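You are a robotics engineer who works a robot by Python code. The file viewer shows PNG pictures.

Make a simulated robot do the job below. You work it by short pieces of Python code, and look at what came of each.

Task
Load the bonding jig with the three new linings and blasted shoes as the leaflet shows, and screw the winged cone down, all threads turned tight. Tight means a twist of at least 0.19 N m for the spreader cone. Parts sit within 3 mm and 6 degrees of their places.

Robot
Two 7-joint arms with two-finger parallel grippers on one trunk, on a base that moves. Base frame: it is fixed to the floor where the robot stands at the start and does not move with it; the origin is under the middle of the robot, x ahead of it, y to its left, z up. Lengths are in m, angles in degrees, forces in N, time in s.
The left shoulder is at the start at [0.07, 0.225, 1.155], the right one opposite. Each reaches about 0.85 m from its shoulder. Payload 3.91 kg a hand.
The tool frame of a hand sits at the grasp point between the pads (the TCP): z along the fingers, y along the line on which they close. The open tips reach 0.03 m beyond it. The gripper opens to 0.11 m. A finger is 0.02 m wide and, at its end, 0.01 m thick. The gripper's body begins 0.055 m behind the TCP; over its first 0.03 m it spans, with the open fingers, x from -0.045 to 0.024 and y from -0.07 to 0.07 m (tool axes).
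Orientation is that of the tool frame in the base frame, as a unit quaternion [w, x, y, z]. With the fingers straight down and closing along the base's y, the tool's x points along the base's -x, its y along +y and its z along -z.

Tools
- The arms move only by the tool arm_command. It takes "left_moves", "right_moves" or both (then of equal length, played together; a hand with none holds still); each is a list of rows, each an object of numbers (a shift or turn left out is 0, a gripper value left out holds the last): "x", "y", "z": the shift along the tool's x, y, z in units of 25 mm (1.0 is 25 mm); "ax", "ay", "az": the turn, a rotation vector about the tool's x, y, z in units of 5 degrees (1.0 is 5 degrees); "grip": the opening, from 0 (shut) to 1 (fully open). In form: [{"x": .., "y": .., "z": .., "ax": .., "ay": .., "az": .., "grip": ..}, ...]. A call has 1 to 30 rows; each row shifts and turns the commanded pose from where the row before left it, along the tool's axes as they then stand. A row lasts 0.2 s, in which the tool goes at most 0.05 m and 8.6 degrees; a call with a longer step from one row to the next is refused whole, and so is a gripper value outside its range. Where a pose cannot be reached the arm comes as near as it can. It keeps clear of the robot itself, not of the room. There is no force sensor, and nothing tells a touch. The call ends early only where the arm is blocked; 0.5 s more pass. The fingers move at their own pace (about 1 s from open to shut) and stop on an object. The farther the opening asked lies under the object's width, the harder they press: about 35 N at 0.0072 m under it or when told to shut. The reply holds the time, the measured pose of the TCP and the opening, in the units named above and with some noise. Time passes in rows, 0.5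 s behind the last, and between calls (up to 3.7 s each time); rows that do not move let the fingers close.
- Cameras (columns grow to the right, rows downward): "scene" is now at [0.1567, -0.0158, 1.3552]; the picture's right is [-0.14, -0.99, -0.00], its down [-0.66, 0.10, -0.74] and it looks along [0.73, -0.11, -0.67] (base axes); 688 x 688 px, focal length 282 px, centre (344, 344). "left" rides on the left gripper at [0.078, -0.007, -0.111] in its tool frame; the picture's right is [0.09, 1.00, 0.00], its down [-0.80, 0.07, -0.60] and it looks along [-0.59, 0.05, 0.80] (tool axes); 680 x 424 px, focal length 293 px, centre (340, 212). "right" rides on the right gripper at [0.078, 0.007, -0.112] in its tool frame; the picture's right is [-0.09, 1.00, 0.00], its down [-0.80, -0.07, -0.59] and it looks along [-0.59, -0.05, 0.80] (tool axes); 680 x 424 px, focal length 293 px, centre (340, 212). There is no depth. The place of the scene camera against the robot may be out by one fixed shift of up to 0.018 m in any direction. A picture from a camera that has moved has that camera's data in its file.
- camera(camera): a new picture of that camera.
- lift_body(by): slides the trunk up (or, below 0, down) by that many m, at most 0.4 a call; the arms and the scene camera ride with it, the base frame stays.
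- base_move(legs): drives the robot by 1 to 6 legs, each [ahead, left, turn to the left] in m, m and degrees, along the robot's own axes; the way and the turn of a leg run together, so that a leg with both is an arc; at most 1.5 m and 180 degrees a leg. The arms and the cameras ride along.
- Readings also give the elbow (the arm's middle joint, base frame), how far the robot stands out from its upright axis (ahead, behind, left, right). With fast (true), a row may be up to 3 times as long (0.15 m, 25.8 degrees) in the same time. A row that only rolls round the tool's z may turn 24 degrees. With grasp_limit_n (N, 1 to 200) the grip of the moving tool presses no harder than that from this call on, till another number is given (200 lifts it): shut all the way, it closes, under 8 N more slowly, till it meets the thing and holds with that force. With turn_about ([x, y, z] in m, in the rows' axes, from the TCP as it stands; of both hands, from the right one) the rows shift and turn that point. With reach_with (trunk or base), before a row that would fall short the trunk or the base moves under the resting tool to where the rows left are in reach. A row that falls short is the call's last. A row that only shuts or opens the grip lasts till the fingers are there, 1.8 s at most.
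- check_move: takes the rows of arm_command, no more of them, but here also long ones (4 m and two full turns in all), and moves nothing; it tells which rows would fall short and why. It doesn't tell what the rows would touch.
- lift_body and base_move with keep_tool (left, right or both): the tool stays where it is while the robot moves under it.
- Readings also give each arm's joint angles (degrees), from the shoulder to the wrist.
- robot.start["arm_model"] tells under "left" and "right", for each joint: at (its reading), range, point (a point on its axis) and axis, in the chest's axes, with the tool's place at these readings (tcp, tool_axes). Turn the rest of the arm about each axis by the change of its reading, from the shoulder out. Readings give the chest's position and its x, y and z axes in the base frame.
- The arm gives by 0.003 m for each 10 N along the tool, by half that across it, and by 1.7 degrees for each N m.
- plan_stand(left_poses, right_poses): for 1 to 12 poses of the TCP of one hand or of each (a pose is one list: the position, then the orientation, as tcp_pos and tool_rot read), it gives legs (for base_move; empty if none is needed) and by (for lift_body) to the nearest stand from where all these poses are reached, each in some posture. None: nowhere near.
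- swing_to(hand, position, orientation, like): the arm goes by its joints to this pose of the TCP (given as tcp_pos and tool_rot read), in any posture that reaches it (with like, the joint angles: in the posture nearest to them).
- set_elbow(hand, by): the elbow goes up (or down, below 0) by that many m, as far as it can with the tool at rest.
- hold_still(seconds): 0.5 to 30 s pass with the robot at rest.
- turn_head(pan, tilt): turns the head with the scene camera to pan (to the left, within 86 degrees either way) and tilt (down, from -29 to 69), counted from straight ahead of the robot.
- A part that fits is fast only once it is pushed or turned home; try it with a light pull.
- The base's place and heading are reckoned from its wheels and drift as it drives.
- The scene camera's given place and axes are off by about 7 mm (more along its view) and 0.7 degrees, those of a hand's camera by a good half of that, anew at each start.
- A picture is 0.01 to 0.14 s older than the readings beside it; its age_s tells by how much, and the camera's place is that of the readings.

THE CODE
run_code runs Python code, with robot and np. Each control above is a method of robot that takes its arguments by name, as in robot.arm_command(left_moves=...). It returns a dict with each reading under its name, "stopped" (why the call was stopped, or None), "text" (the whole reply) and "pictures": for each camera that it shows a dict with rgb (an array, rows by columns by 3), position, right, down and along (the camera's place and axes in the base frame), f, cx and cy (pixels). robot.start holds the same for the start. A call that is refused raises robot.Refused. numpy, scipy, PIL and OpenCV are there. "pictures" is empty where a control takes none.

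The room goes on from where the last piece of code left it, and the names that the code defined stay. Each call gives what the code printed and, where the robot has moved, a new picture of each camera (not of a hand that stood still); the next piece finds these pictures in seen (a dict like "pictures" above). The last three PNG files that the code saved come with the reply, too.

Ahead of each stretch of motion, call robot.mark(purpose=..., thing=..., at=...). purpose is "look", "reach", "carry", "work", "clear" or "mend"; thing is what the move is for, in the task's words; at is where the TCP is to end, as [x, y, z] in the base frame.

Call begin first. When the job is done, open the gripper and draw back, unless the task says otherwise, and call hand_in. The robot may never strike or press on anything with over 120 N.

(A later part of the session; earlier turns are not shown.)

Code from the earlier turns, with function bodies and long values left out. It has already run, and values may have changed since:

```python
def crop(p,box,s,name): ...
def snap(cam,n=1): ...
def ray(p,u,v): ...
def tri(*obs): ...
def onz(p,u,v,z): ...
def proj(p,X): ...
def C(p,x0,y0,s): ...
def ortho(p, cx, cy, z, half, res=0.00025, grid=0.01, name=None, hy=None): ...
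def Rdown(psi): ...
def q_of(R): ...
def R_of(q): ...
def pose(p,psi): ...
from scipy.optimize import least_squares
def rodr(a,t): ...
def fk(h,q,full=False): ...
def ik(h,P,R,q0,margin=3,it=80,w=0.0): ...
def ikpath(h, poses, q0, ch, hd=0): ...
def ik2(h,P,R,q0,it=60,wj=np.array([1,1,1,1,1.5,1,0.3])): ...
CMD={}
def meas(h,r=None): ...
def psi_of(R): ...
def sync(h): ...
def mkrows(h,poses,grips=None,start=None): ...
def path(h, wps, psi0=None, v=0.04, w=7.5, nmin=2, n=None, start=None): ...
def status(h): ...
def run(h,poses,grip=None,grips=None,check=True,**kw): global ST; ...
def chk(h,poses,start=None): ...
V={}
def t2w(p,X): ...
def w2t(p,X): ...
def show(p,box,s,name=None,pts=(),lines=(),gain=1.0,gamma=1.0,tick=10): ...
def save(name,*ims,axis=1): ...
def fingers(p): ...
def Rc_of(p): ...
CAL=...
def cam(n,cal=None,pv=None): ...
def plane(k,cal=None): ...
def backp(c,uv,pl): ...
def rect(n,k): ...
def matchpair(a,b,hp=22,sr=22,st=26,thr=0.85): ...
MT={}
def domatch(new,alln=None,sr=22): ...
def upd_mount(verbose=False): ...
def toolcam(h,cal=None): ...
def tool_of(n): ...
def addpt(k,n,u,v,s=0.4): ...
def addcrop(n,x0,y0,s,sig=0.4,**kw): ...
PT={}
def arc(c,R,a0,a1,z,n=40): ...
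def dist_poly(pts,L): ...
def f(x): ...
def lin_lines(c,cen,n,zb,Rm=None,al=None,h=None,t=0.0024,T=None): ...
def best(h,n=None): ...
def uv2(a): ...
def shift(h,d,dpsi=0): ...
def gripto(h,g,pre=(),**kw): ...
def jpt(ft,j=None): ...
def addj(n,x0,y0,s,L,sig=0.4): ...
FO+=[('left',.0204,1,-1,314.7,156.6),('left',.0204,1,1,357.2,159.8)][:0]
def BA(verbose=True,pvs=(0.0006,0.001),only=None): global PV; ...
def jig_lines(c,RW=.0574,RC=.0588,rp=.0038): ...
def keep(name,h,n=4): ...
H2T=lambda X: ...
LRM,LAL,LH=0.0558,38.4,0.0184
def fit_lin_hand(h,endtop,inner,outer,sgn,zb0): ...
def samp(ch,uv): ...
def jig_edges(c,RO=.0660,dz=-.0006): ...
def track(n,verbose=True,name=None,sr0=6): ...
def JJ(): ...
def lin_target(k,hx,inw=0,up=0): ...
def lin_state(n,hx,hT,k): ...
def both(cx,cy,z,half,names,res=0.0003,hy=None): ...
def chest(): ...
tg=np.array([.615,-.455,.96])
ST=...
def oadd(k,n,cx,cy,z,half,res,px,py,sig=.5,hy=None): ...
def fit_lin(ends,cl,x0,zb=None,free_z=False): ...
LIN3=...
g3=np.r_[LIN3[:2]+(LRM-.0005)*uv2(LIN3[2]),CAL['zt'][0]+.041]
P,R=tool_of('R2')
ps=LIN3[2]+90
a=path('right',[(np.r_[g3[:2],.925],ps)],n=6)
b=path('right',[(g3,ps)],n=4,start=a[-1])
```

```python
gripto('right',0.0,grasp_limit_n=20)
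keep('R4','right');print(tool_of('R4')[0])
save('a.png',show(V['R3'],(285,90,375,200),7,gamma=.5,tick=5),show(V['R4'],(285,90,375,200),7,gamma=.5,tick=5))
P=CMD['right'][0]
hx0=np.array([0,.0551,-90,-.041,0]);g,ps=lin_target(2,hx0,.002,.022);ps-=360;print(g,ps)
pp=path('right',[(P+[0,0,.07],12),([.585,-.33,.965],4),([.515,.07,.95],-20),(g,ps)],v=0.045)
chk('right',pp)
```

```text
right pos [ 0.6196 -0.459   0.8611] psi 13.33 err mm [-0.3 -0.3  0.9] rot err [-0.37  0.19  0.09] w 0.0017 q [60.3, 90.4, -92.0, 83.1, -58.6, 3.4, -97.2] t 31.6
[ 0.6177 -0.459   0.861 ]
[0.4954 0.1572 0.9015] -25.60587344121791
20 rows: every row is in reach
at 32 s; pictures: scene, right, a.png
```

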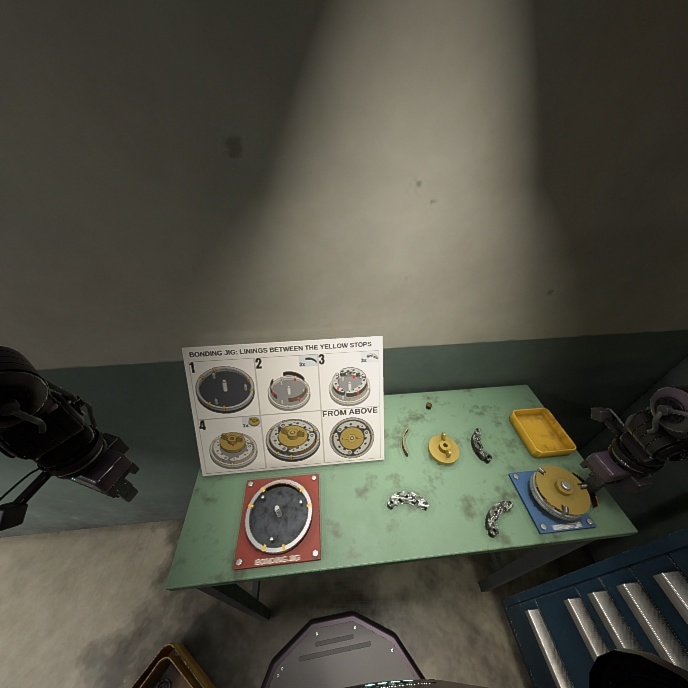

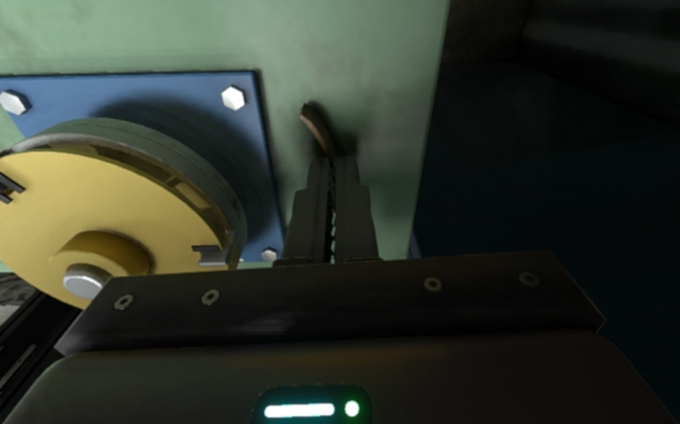

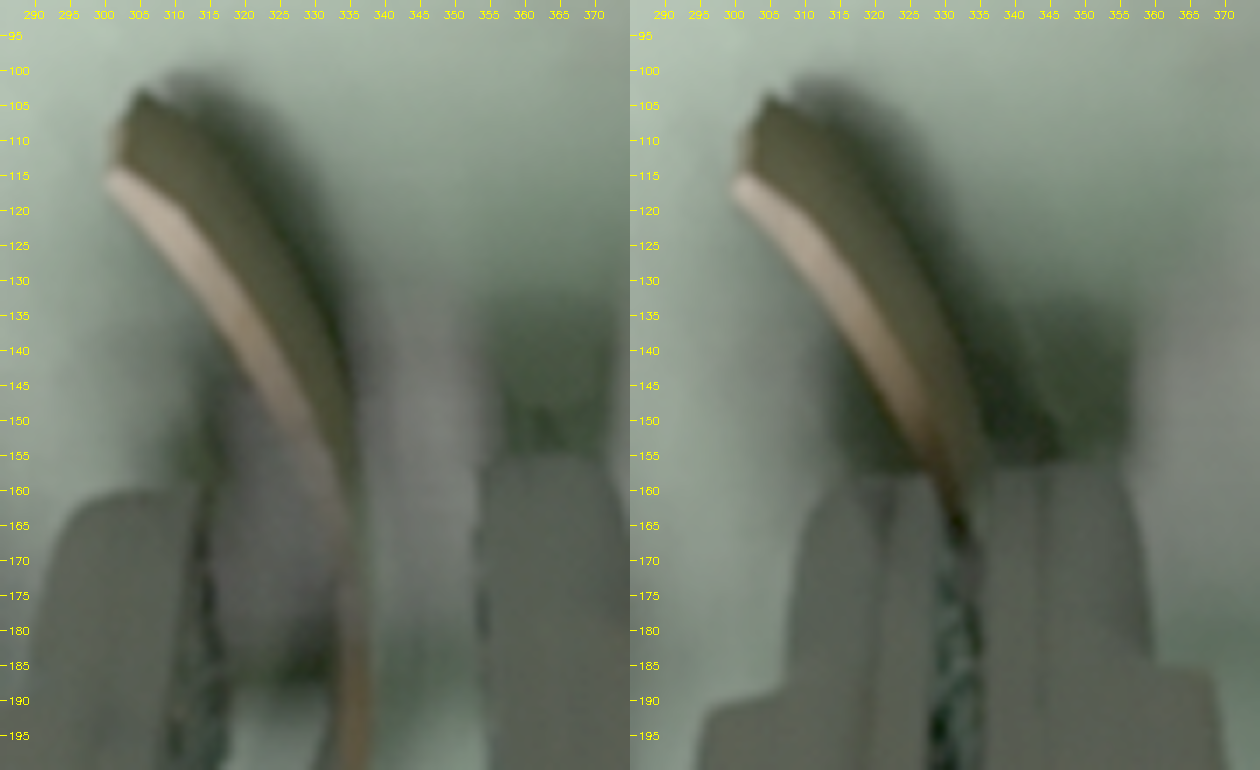

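```python
robot.mark(purpose='carry',thing='second new lining',at=[0.495,0.155,0.88])
run('right',pp)
keep('R5','right');keep('L11','left');track('R5');track('L11')
show(V['R5'],(110,20,400,260),5,'a.png',gamma=.7,lines=jig_lines(cam('R5')))
show(V['R5'],(285,90,355,200),10,'b.png',gamma=.6,tick=5)
```

```text
right pos [0.4935 0.1557 0.8954] psi -25.65 err mm [-1.9 -1.5 -6.1] rot err [-0.25 -0.06 -0.05] w 0.002 q [89.3, 2.9, -113.0, 103.0, -67.7, -5.8, 47.2] t 36.7
R5 edges 60 22 rms 0.26 ring bias 0.11 pv [-1.  -0.8  0.2  0.3  0.1 -0.5] tool [0.4935 0.1566 0.8977] psi -25.77
L11 edges 57 11 rms 0.31 ring bias -0.04 pv [ 0.1 -0.3  0.1  0.5  0.5 -0.2] tool [0.4993 0.4608 0.9757] psi 166.74
at 37 s; pictures: scene, right, a.png, b.png
```

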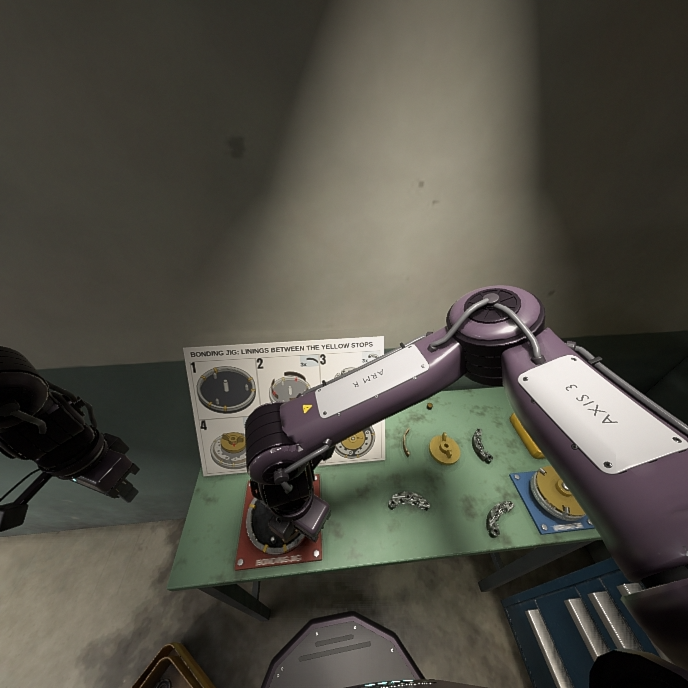

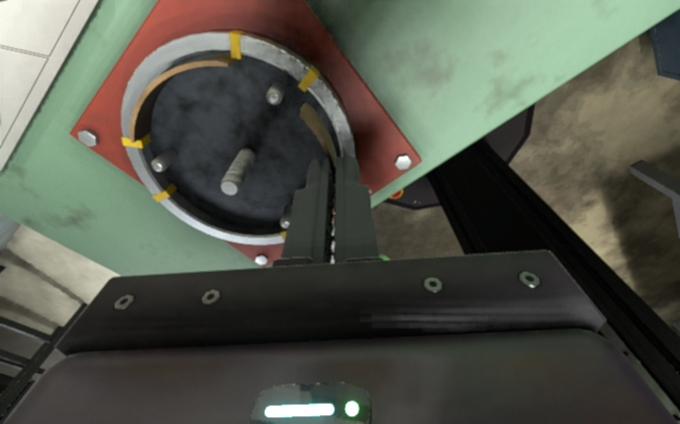

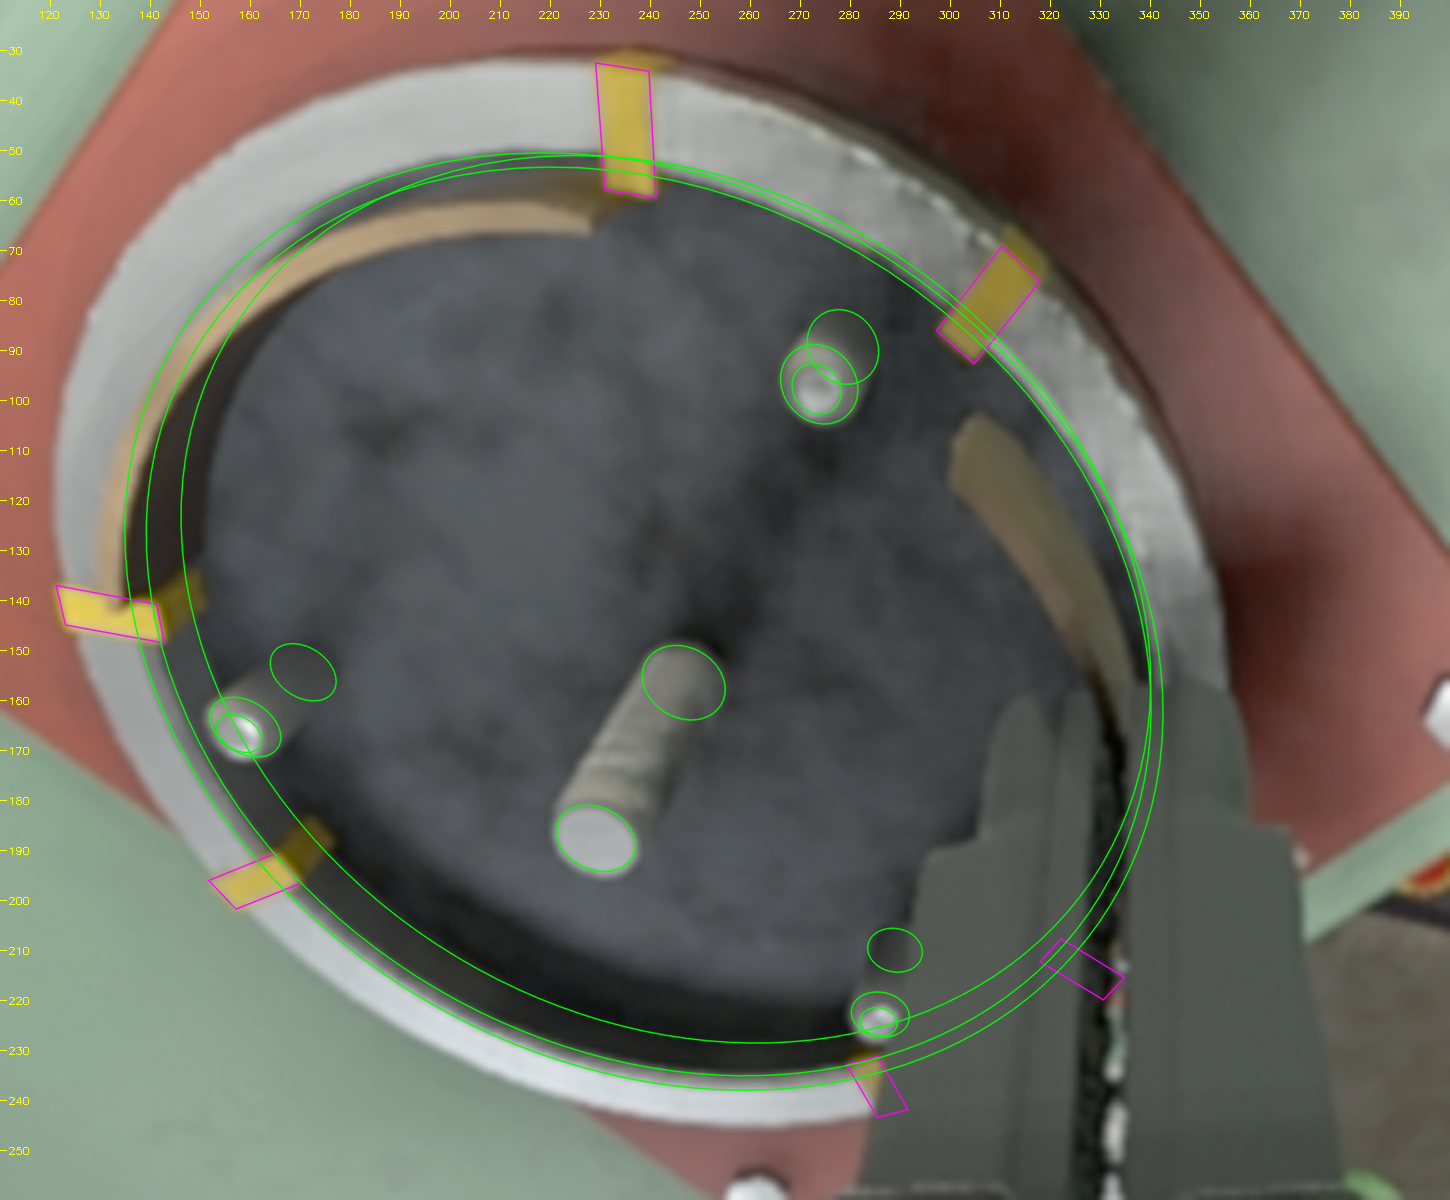

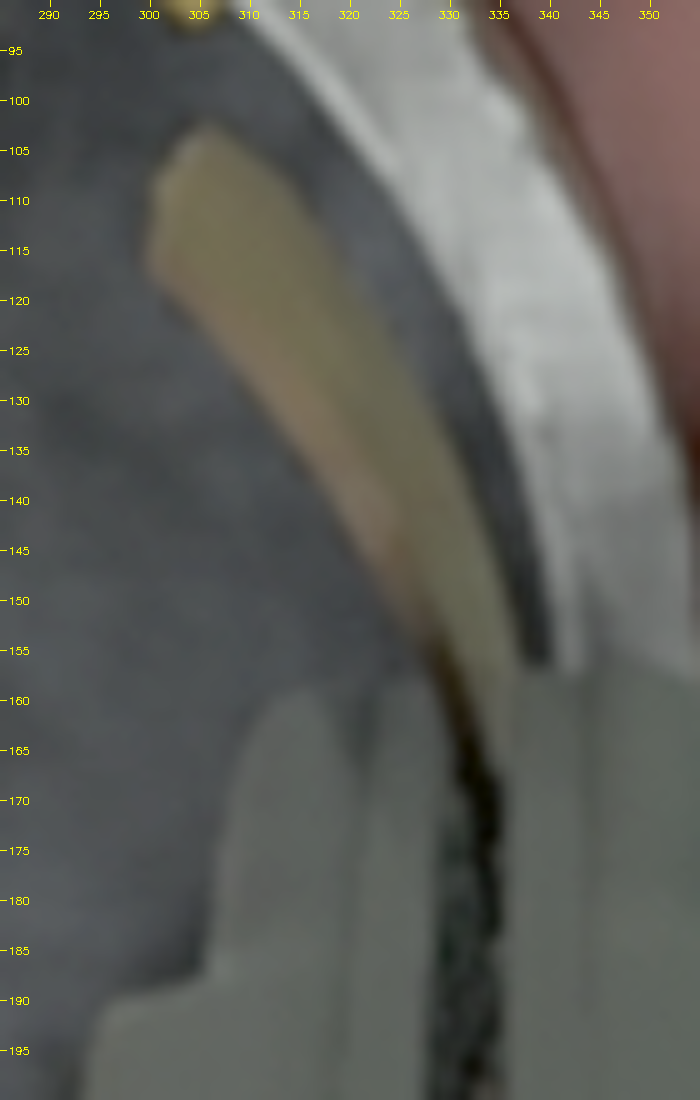

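```python
c=cam('R5');J=JJ()
def stop_lines(c,ys):
    L=[]
    for y in ys:
        L.append((proj(c,np.array([jpt((y,a,b,1)) for a,b in [('i',1),('o',1),('o',-1),('i',-1),('i',1)]])),(0,255,0)))
        L.append((proj(c,np.array([jpt((y,'i',b,t)) for b,t in [(1,1),(1,0),(-1,0),(-1,1)]])),(0,255,0)))
    return L
save('a.png',show(V['R5'],(205,40,255,80),14,gamma=.6,tick=5),show(V['R5'],(118,115,168,155),14,gamma=.6,tick=5))
save('b.png',show(V['L11'],(50,200,90,235),16,gamma=.6,tick=5),show(V['L11'],(108,195,148,230),16,gamma=.6,tick=5))
L1P=fit_lin([('R5',-1,228.4,64.6),('R5',1,132.6,141.5)],dict(R5=[(210,63.3),(190,65.3),(170,74),(150,91),(140,106),(133,125)],L10=[(70,228),(90,230),(110,225.7),(119,218)]),[J['x'],J['y'],4.5],zb=J['zf'],free_z=True)
def rep_lin(x,k):
    J=JJ();th=np.degrees(J['phi'])+120*k;A=arc(x[:2],LRM,x[2]-LAL,x[2]+LAL,0,3);D=A[:,:2]-[J['x'],J['y']]
    print('r',(np.linalg.norm(D,axis=1)*1000).round(1),'ang',((np.degrees(np.arctan2(D[:,1],D[:,0]))-th+180)%360-180).round(1),'yaw %.1f'%((x[2]-th+180)%360-180))
rep_lin(L1P,0)
LL=lin_lines(c,L1P[:2],L1P[2],J['zf'])+stop_lines(c,['y1','y6'])
save('c.png',show(V['R5'],(205,40,255,80),14,gamma=.6,tick=5,lines=LL),show(V['R5'],(118,115,168,155),14,gamma=.6,tick=5,lines=LL))
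```

```text
[ 0.5174  0.2053  1.5619 -0.0006] [-0.1 -0.4  0.4 -0.3  0.2  1.1  0.  -0.8 -0.7  0.6 -0.3 -0.1  0.4  0.  -0.2]
r [54.9 54.9 55.3] ang [-41.6  -2.5  36.4] yaw -2.8
at 37 s; pictures: a.png, b.png, c.png
```

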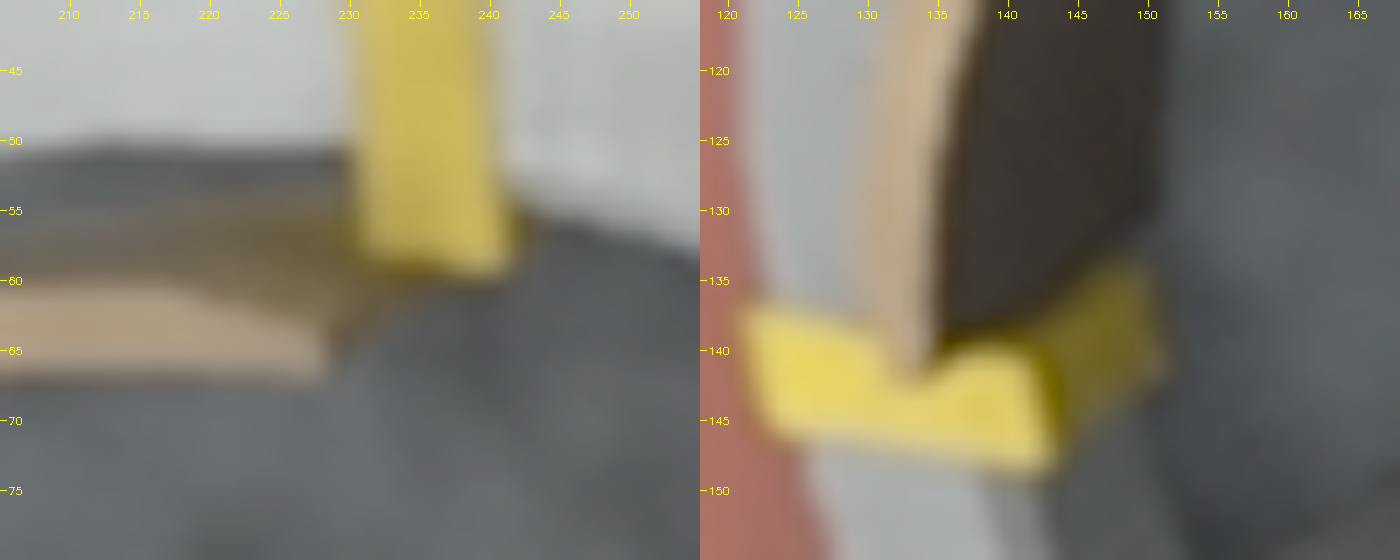

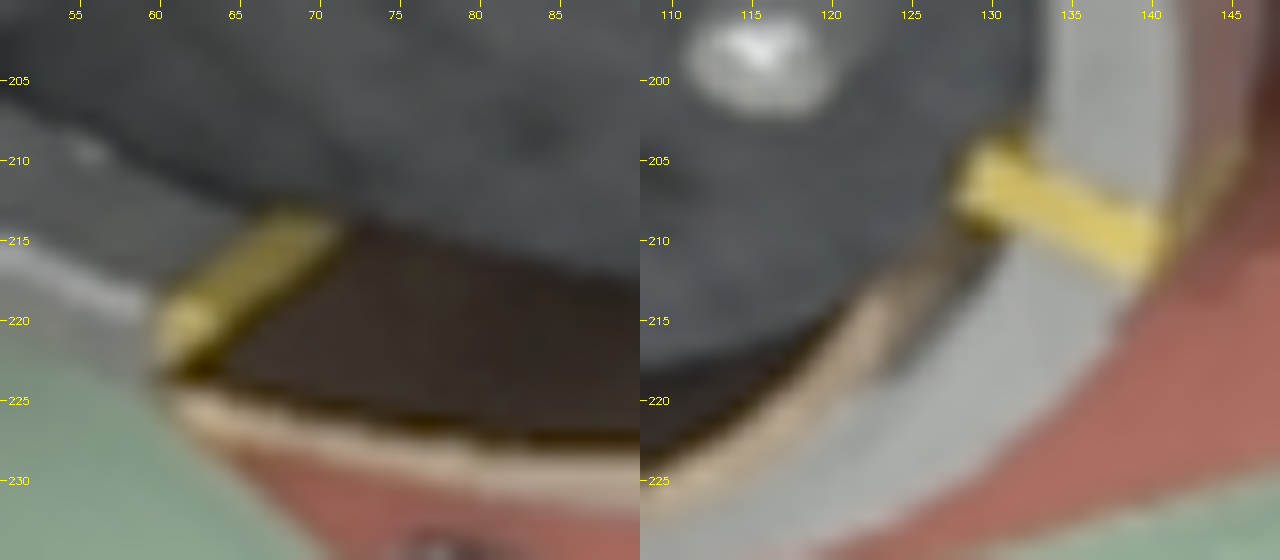

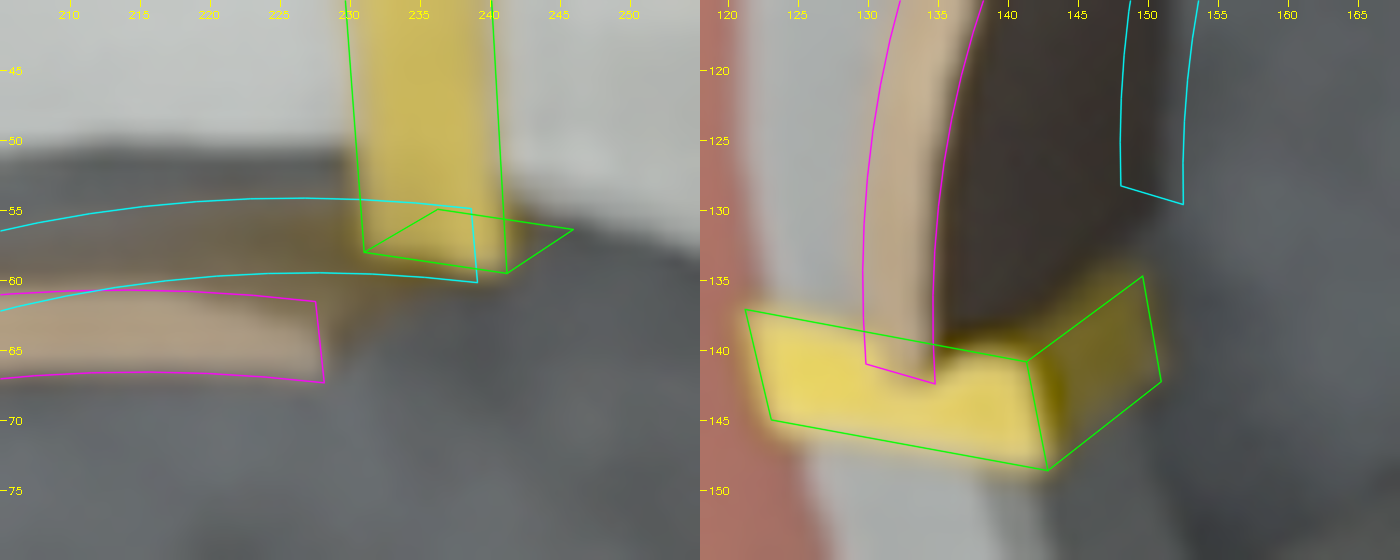

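```python
tc=toolcam('right');g_,hx_,tz_=CAL['fing']
print(proj(tc,np.array([[hx_,-(.0094+g_),tz_],[hx_,(.0094+g_),tz_]])))
FO+=[('right',.0188,1,-1,313.6,159.8),('right',.0188,1,1,353.3,155.6)]
addj('R5',110,20,5,[('stud',1,596,841),('pin',2,1,818,388),('pin',0,1,240,735),('pin',1,1,879,1022),('y1','i',1,1,606,191),('y1','i',-1,1,656,197),('y2','i',1,1,937,331),('y2','i',-1,1,974,364),('y6','o',-1,1,55,584),('y6','o',1,1,65,627),('y6','i',1,1,166,644),('y5','o',-1,1,208,881),('y5','o',1,1,236,910)],sig=.5)
addpt('bnr','R5',403.3,162.3,.6);addpt('bfl','R5',87.7,138.3,.6)
addpt('vb3','R3',235.3,97.0,.6);addpt('vb1','R3',14.5,100.7,.8);addpt('vtop','R3',85,278,1.5)
upd_mount();domatch(['R5'],sr=8);BA(1)
for n in ['R5','L11','L10']:track(n)
print(tool_of('R3')[0],tool_of('R4')[0])
LAL=38.5
hx,hT=fit_lin_hand('right',(300.8,115.5),[(305.5,123),(311,130.5),(317,139.5),(322,147.5),(326.5,155)],[(313.5,108.5),(319,117),(325,126.5),(330,135.5),(334,145),(336.8,155)],1,-0.0415)
show(V['R5'],(285,90,355,200),10,'b.png',gamma=.6,tick=5,lines=lin_lines(toolcam('right'),hx[:2],hx[2],hx[3],T=hT))
lin_state('R5',hx,hT,2)
```

```text
[[313.134  160.0461]
 [353.406  156.919 ]]
left [ 2.8 -0.2  2.7  1.3 -0.9  4.5] +- [0.1 0.3 0.5 0.9 0.7 0.7]
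right [ 2.  -2.4  6.3 -3.7  3.1 -2.2] +- [0.2 0.3 0.5 1.1 0.9 0.7]
scene [-1.2  8.   2.1 10.9  8.3 -1.1] +- [0.7 0.8 0.7 1.1 1.1 0.8]
drift [-3.1  0.3  4.3] +- [0.5 0.5 0.7]
zt [818.7] +- [0.5]
leaf [623.5 165.2 522.5] +- [0.5 1.3 1.8]
fing [ 0.8  9.6 30. ] +- [0.1 0.1 0.3]
jig [518.6 205.   76.7 747.1   4.8  55.8  66.3 847.1 838.1  46.1 927.1 853.9 874.4] +- [0.3 0.2 1.  0.6 0.1 0.1 0.1 0.5 0.5 0.1 1.8 0.5 0.5]
rms 0.3413616004636154 fing [-0.3 -0.4 -0.1  0.1  0.3 -1.2 -1.   0.6  0.7 -0.1  0.8  0.  -0.6  0.8  0.   0.2  0.7 -0.8  0.5 -1.6 -1.2  0.7 -0.6 -0.1 -0.1  2.7]
bad {('R5', 'L2', 'T'): 3.2, ('vtop', 'R3', 'P'): 2.2, ('jig', 'L5', 'J'): 1.5}
R5 edges 60 22 rms 0.26 ring bias 0.10 pv [-0.8 -0.6  0.2  0.2 -0.  -0.4] tool [0.4939 0.1564 0.8973] psi -25.76
L11 edges 57 11 rms 0.31 ring bias -0.04 pv [ 0.1 -0.3  0.   0.5  0.5 -0. ] tool [0.4994 0.4608 0.9757] psi 166.75
L10 edges 63 13 rms 0.31 ring bias 0.00 pv [-0.  -0.6  0.   0.5  0.3 -0.6] tool [0.499  0.4612 0.9756] psi 166.79
[ 0.6186 -0.4583  0.8604] [ 0.618  -0.4592  0.8605]
[  0.       0.0554 -90.0088  -0.0415   0.0014] [ 0.  -0.1  0.7  0.  -0.4 -0.2  0.6  0.3 -0.5 -0.6 -0.2  0.1  0.1 -0.   0.1  0.   0.1]
lining bottom: r [55.8 55.  54.5] ang [-40.   -1.2  38. ] above floor [17.6 17.7 17.7]
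at 37 s; pictures: b.png
```

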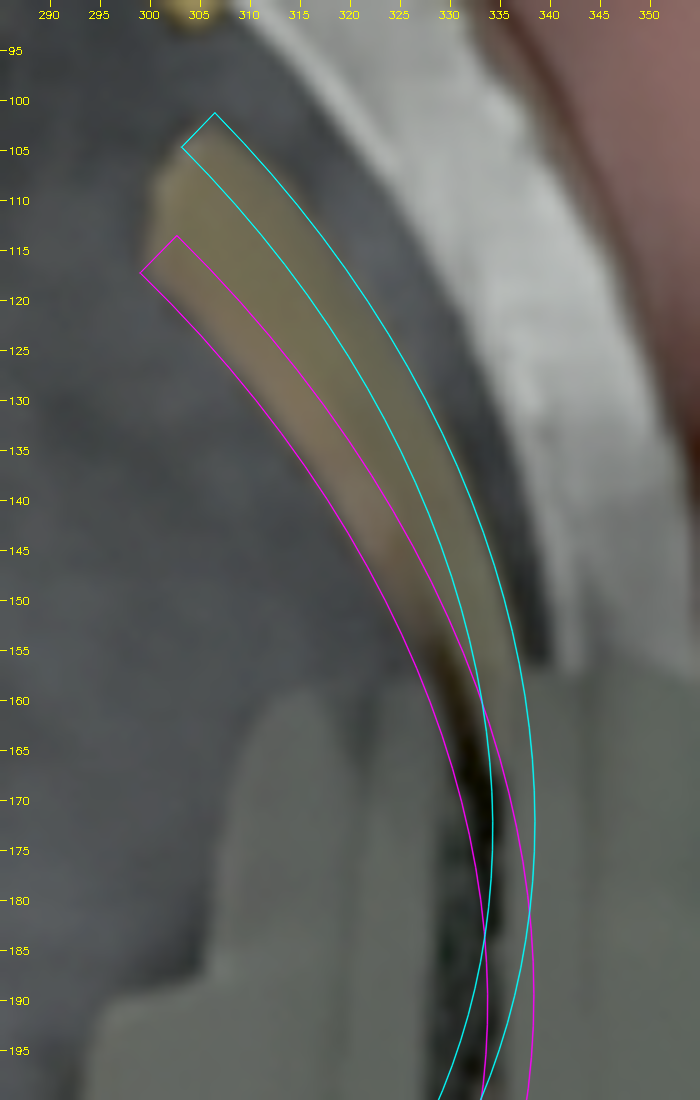

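```python
CMD['right']=tool_of('R5')
g,ps=lin_target(2,hx,.0017,.002);ps-=360;print(g,ps)
run('right',path('right',[(g+[0,0,.009],ps),(g,ps)],v=0.008))
keep('R6','right');track('R6');lin_state('R6',hx,hT,2)
save('a.png',show(V['R6'],(270,60,360,200),7,gamma=.6,lines=lin_lines(toolcam('right'),hx[:2],hx[2],hx[3],T=hT)+jig_lines(cam('R6'))),show(V['R6'],(270,60,360,200),7,gamma=.6))
```

```text
[0.4953 0.1566 0.8816] -25.595774131103724
right pos [0.4962 0.157  0.8809] psi -25.65 err mm [ 0.9  0.4 -0.7] rot err [-0.34  0.08 -0.06] w 0.002 q [87.6, 2.3, -114.5, 101.0, -66.4, -7.0, 45.8] t 37.8
R6 edges 58 16 rms 0.28 ring bias -0.07 pv [ 0.9 -0.3  1.3  0.2  0.  -0.5] tool [0.4957 0.1571 0.881 ] psi -25.68
lining bottom: r [54.  53.7 54.3] ang [-39.8   0.2  40. ] above floor [1.3 1.4 1.3]
at 38 s; pictures: scene, right, a.png
```

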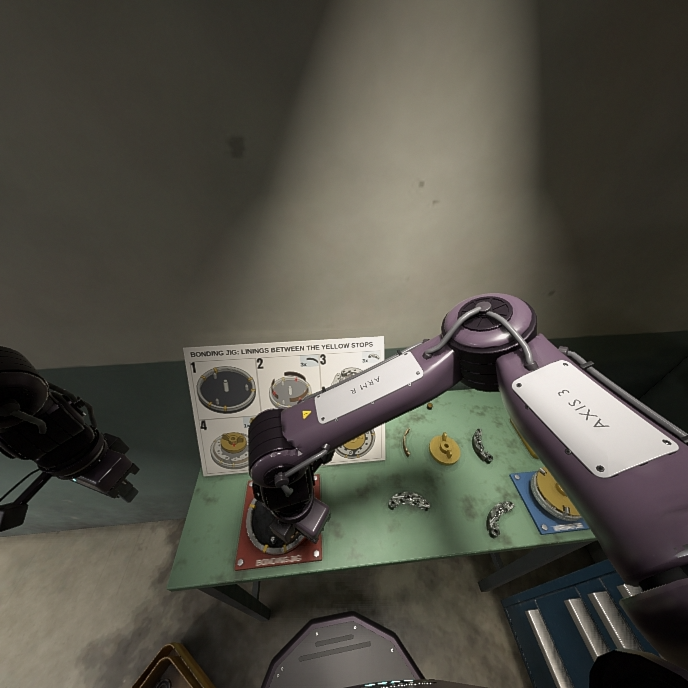

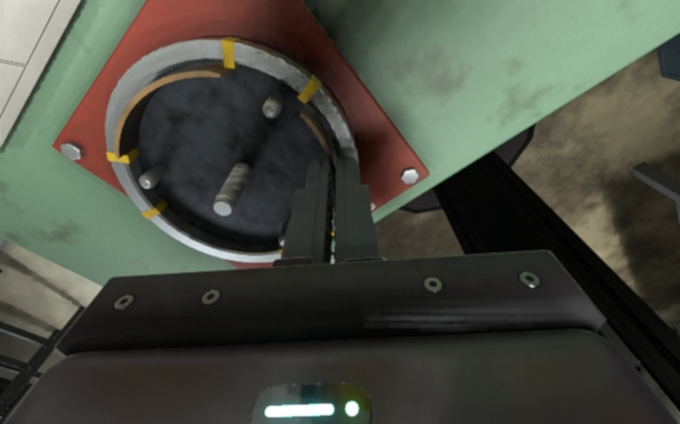

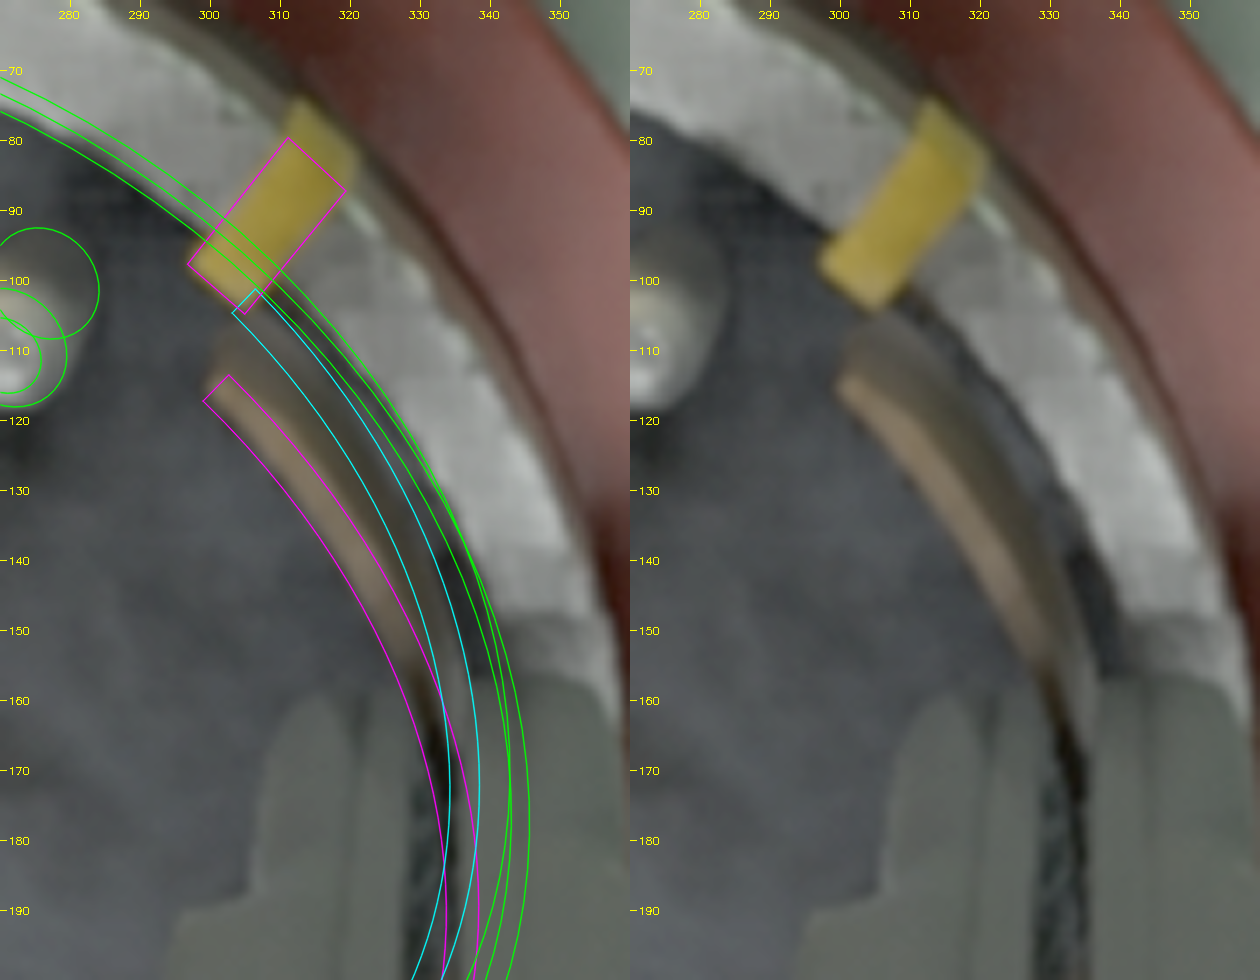

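```python
CMD['right']=tool_of('R6')
g,ps=lin_target(2,hx,0.0,-0.0001);ps-=360;print(g,ps)
run('right',path('right',[(g,ps)],n=2),grip=0.0,grasp_limit_n=5)
keep('R7','right');track('R7');lin_state('R7',hx,hT,2)
save('a.png',show(V['R7'],(270,60,360,200),7,gamma=.6,lines=lin_lines(toolcam('right'),hx[:2],hx[2],hx[3],T=hT)+jig_lines(cam('R7'))),show(V['R7'],(270,60,360,200),7,gamma=.6))
```

```text
[0.4946 0.155  0.8795] -25.595774131103724
right pos [0.4951 0.1544 0.8819] psi -25.07 err mm [ 0.5 -0.6  2.4] rot err [0.14 0.09 0.53] w 0.0027 q [87.6, 2.9, -114.7, 101.6, -65.8, -7.3, 45.2] t 38.5
R7 edges 57 15 rms 0.45 ring bias -0.14 pv [-1.3  0.6  0.8  0.4  0.2 -2. ] tool [0.4955 0.1555 0.8809] psi -25.25
lining bottom: r [55.  54.9 55.2] ang [-38.6   0.5  39.6] above floor [1.3 1.2 1.1]
at 39 s; pictures: scene, a.png
```

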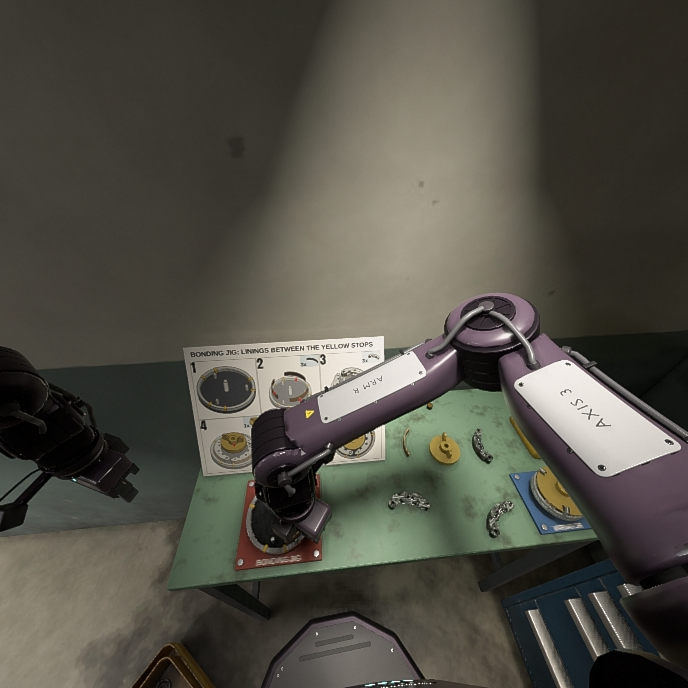

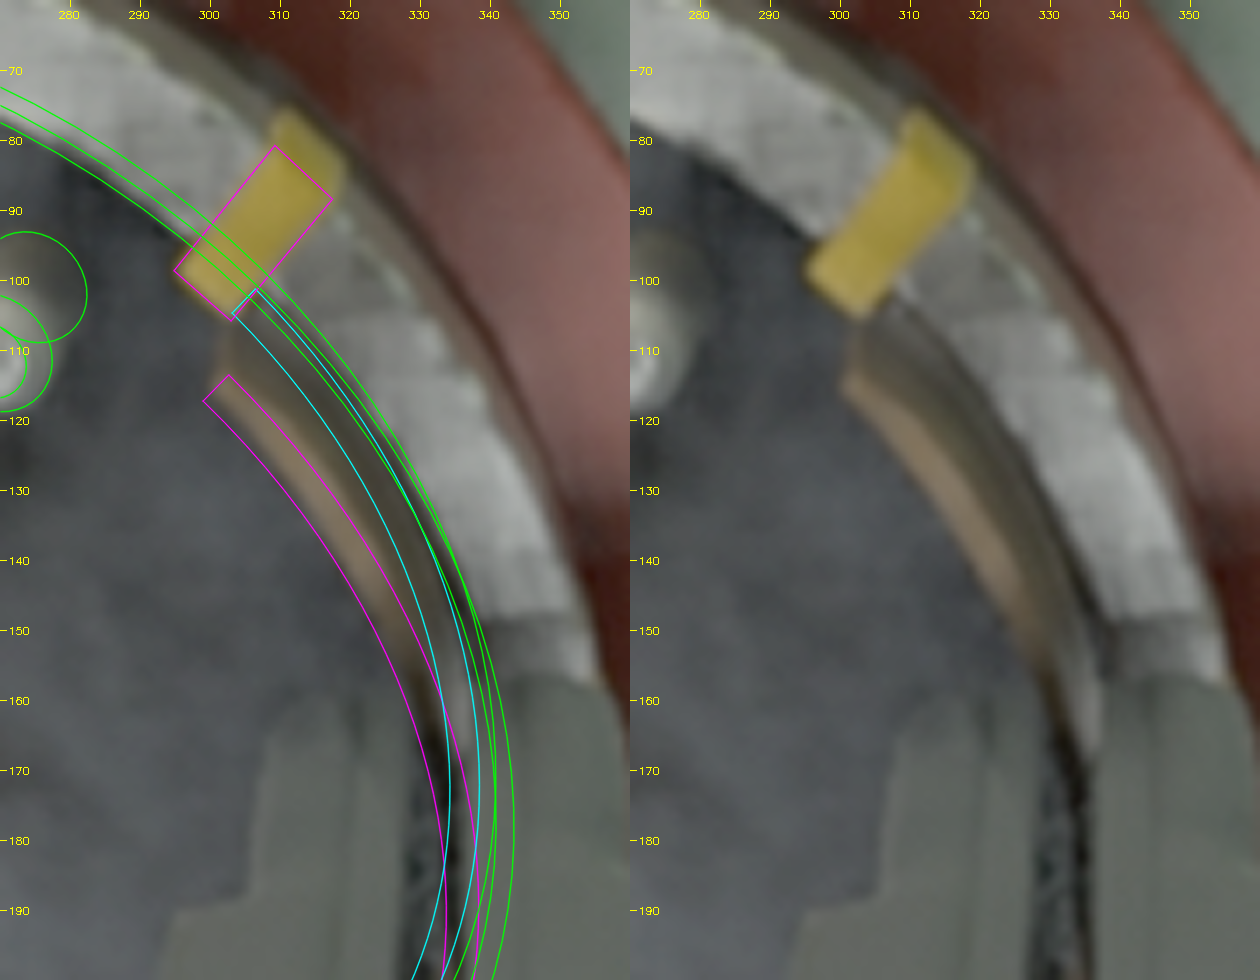

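```python
P,R=tool_of('R7');d=g-P;print(d)
run('right',[shift('right',d*np.array([1,1,.8]),-0.2)])
keep('R8','right');track('R8');lin_state('R8',hx,hT,2)
save('a.png',show(V['R8'],(270,60,360,200),7,gamma=.6,lines=lin_lines(toolcam('right'),hx[:2],hx[2],hx[3],T=hT)+jig_lines(cam('R8'))),show(V['R8'],(270,60,360,200),7,gamma=.6))
```

```text
[-0.0009 -0.0005 -0.0013]
right pos [0.4945 0.1551 0.8804] psi -25.43 err mm [0.8 0.6 1.9] rot err [ 0.09 -0.14  0.37] w 0.0027 q [87.5, 2.9, -114.7, 101.8, -65.8, -7.8, 45.6] t 39.2
R8 edges 54 16 rms 0.34 ring bias -0.14 pv [ 0.1 -0.2 -0.  -0.  -0.3 -1.8] tool [0.4949 0.1547 0.8801] psi -25.49
lining bottom: r [55.7 55.8 55.9] ang [-38.3   0.3  38.8] above floor [0.6 0.4 0.4]
at 39 s; pictures: scene, a.png
```

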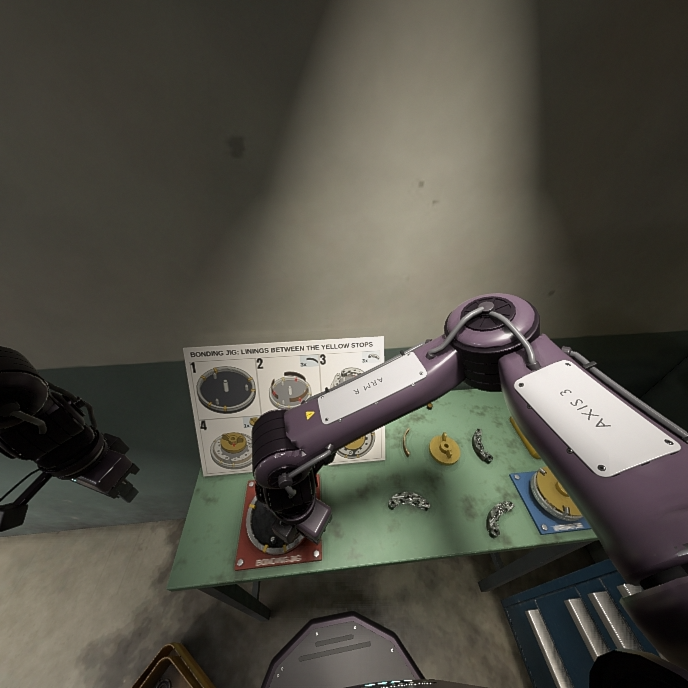

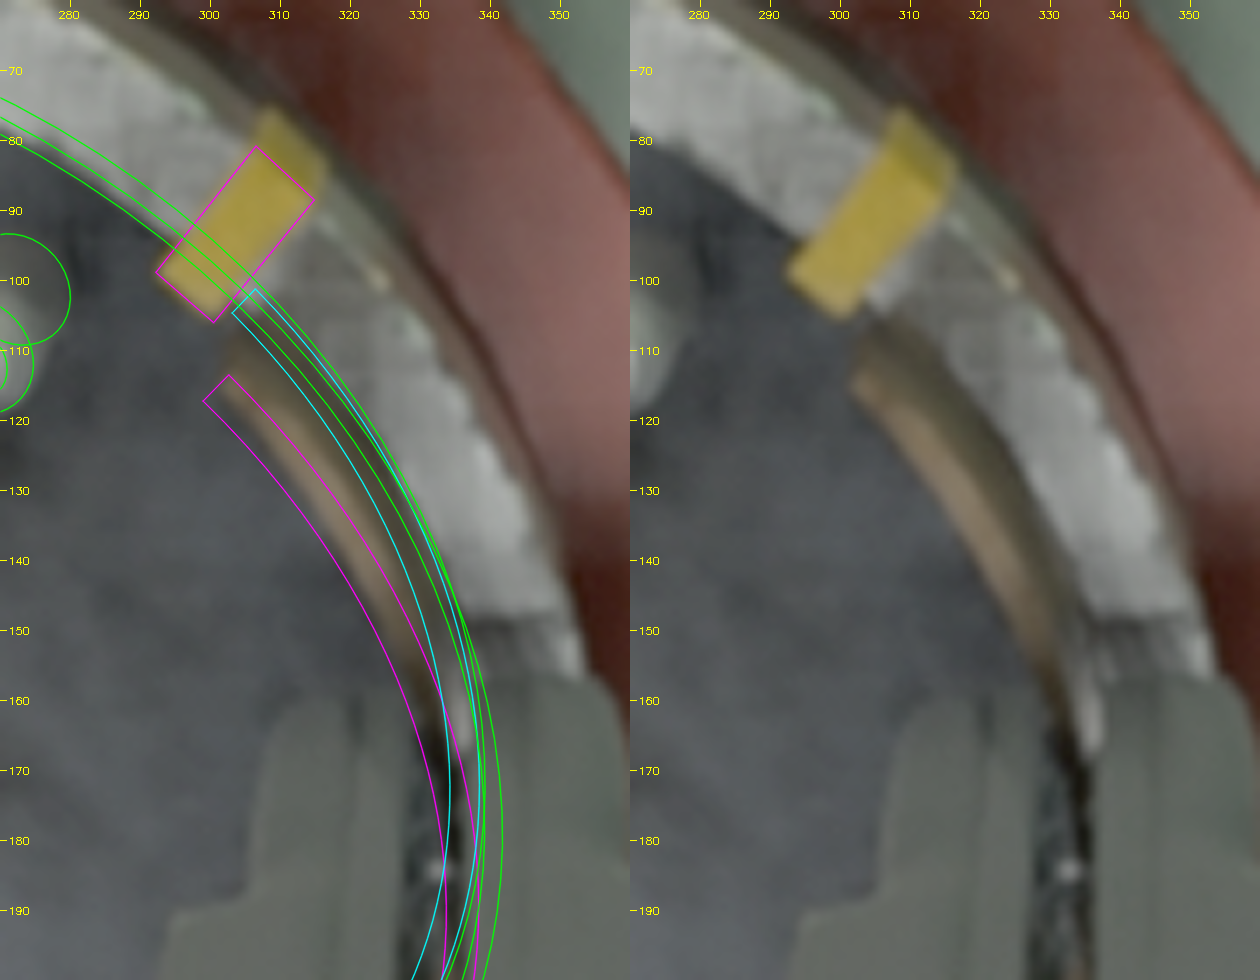

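```python
robot.mark(purpose='clear',thing='second new lining',at=[0.4949,0.1547,0.91])
gripto('right',0.11)
keep('R9','right');track('R9');J=JJ()
LL=lin_lines(cam('R9'),[J['x'],J['y']],np.degrees(J['phi'])+240,J['zf'])+stop_lines(cam('R9'),['y2','y3'])
save('a.png',show(V['R9'],(270,70,370,250),6,gamma=.6,lines=LL),show(V['R9'],(270,70,370,250),6,gamma=.6))
```

```text
right pos [0.4938 0.1549 0.8801] psi -25.43 err mm [0.1 0.4 1.6] rot err [0.   0.   0.37] w 0.0116 q [87.4, 2.8, -114.8, 101.7, -65.8, -7.7, 45.6] t 39.9
R9 edges 63 17 rms 0.32 ring bias -0.20 pv [ 0.3  0.1  0.4  0.1 -0.1 -1.6] tool [0.4941 0.1548 0.8793] psi -25.47
at 40 s; pictures: scene, right, a.png
```

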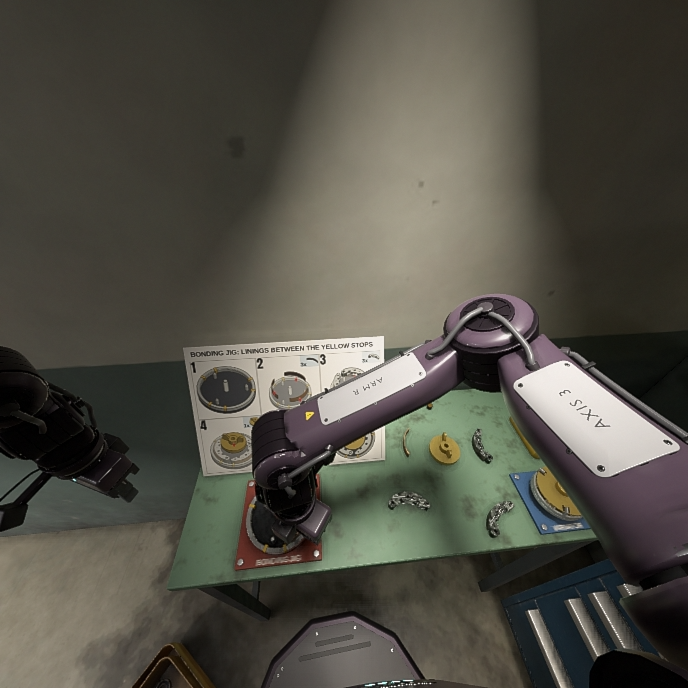

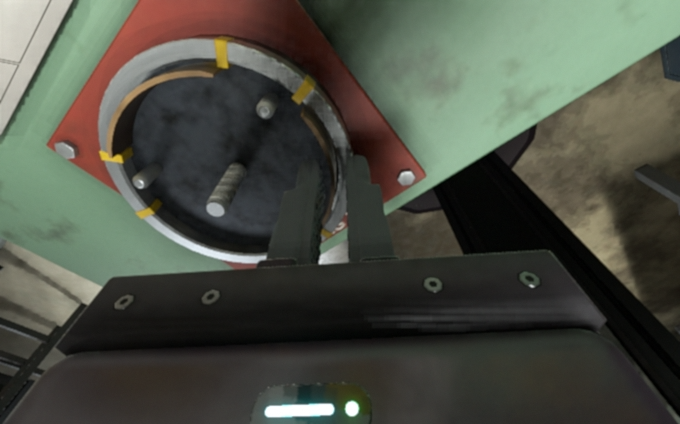

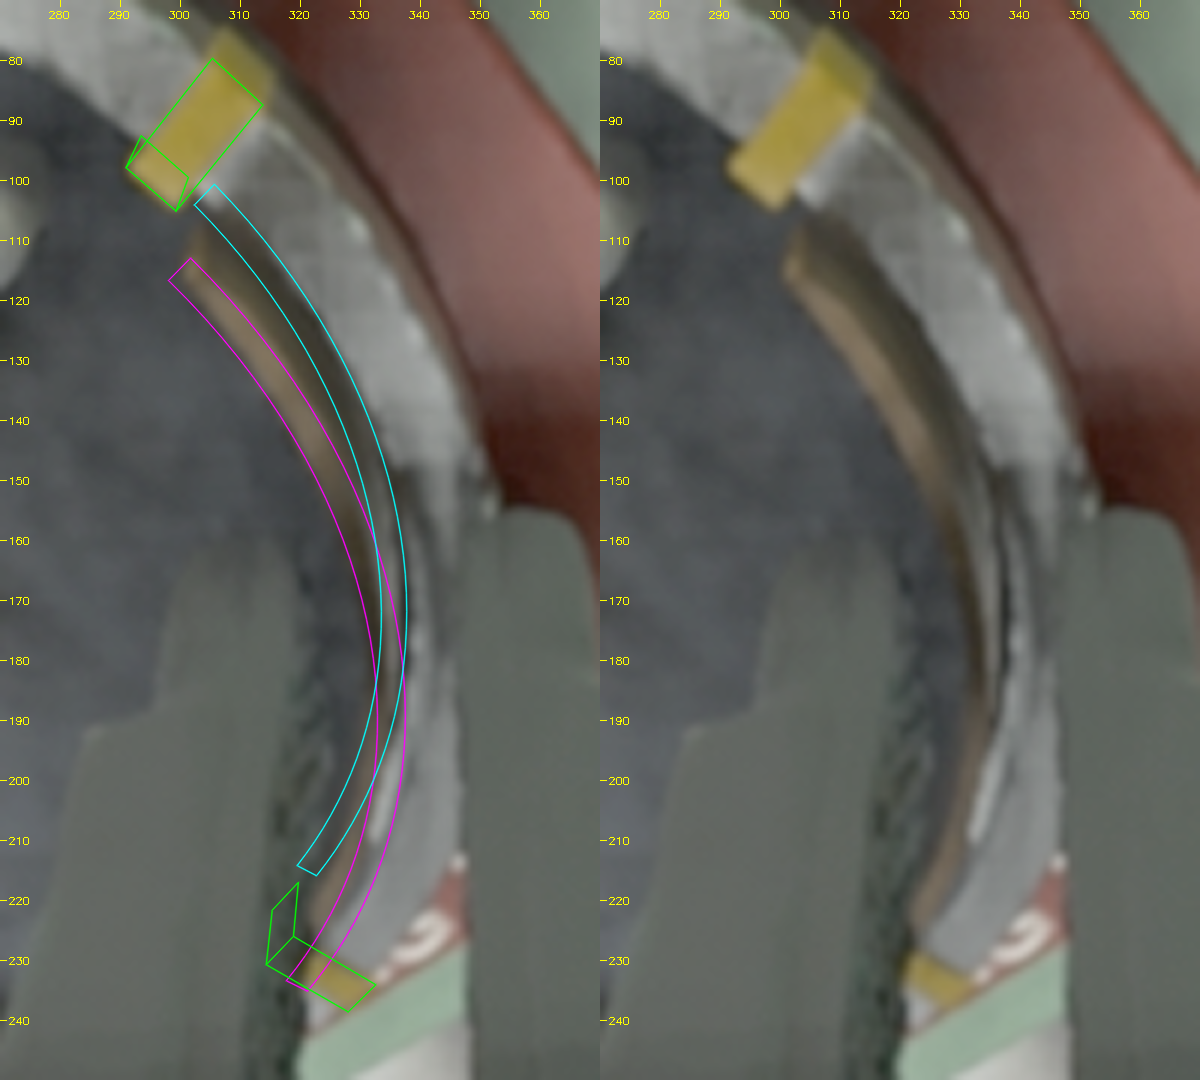

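```python
robot.mark(purpose='mend',thing='first new lining',at=[0.573,0.207,0.88])
CMD['right']=tool_of('R9');P=CMD['right'][0]
g1=np.r_[L1P[:2]+(LRM-.0005)*uv2(L1P[2]),0.8795];print(g1)
pp=path('right',[(P+[0,0,.022],-25.5),([.535,.175,.925],-55),(g1+[0,0,.03],L1P[2]-90)],v=0.03)
run('right',pp,grip=0.13)
keep('R10','right');track('R10');keep('L12','left');track('L12')
c=cam('R10');J=JJ()
def home_lines(c,ks): 
    J=JJ();return sum([lin_lines(c,[J['x'],J['y']],np.degrees(J['phi'])+120*k,J['zf']) for k in ks],[])
show(V['R10'],(300,0,580,240),5,'a.png',gamma=.7)
show(V['R10'],(300,0,580,240),5,'b.png',gamma=.7,lines=home_lines(c,[0,2])+stop_lines(c,['y1','y2','y3','y6']))
```

```text
[0.5726 0.2069 0.8795]
right pos [0.5739 0.2071 0.9107] psi -88.54 err mm [1.3 0.2 1.2] rot err [ 0.08  0.24 -0.1 ] w 0.0137 q [89.2, -1.9, -109.6, 82.3, -70.2, 1.8, 95.5] t 42.7
R10 edges 80 29 rms 0.34 ring bias 0.32 pv [ 0.3 -0.3  1.3 -0.1  0.7 -1. ] tool [0.5738 0.2069 0.9112] psi -88.49
L12 edges 58 13 rms 0.34 ring bias 0.30 pv [-0.3 -0.8 -0.7  0.5  0.5  0.1] tool [0.4987 0.4605 0.9764] psi 166.75
at 43 s; pictures: scene, right, a.png, b.png
```

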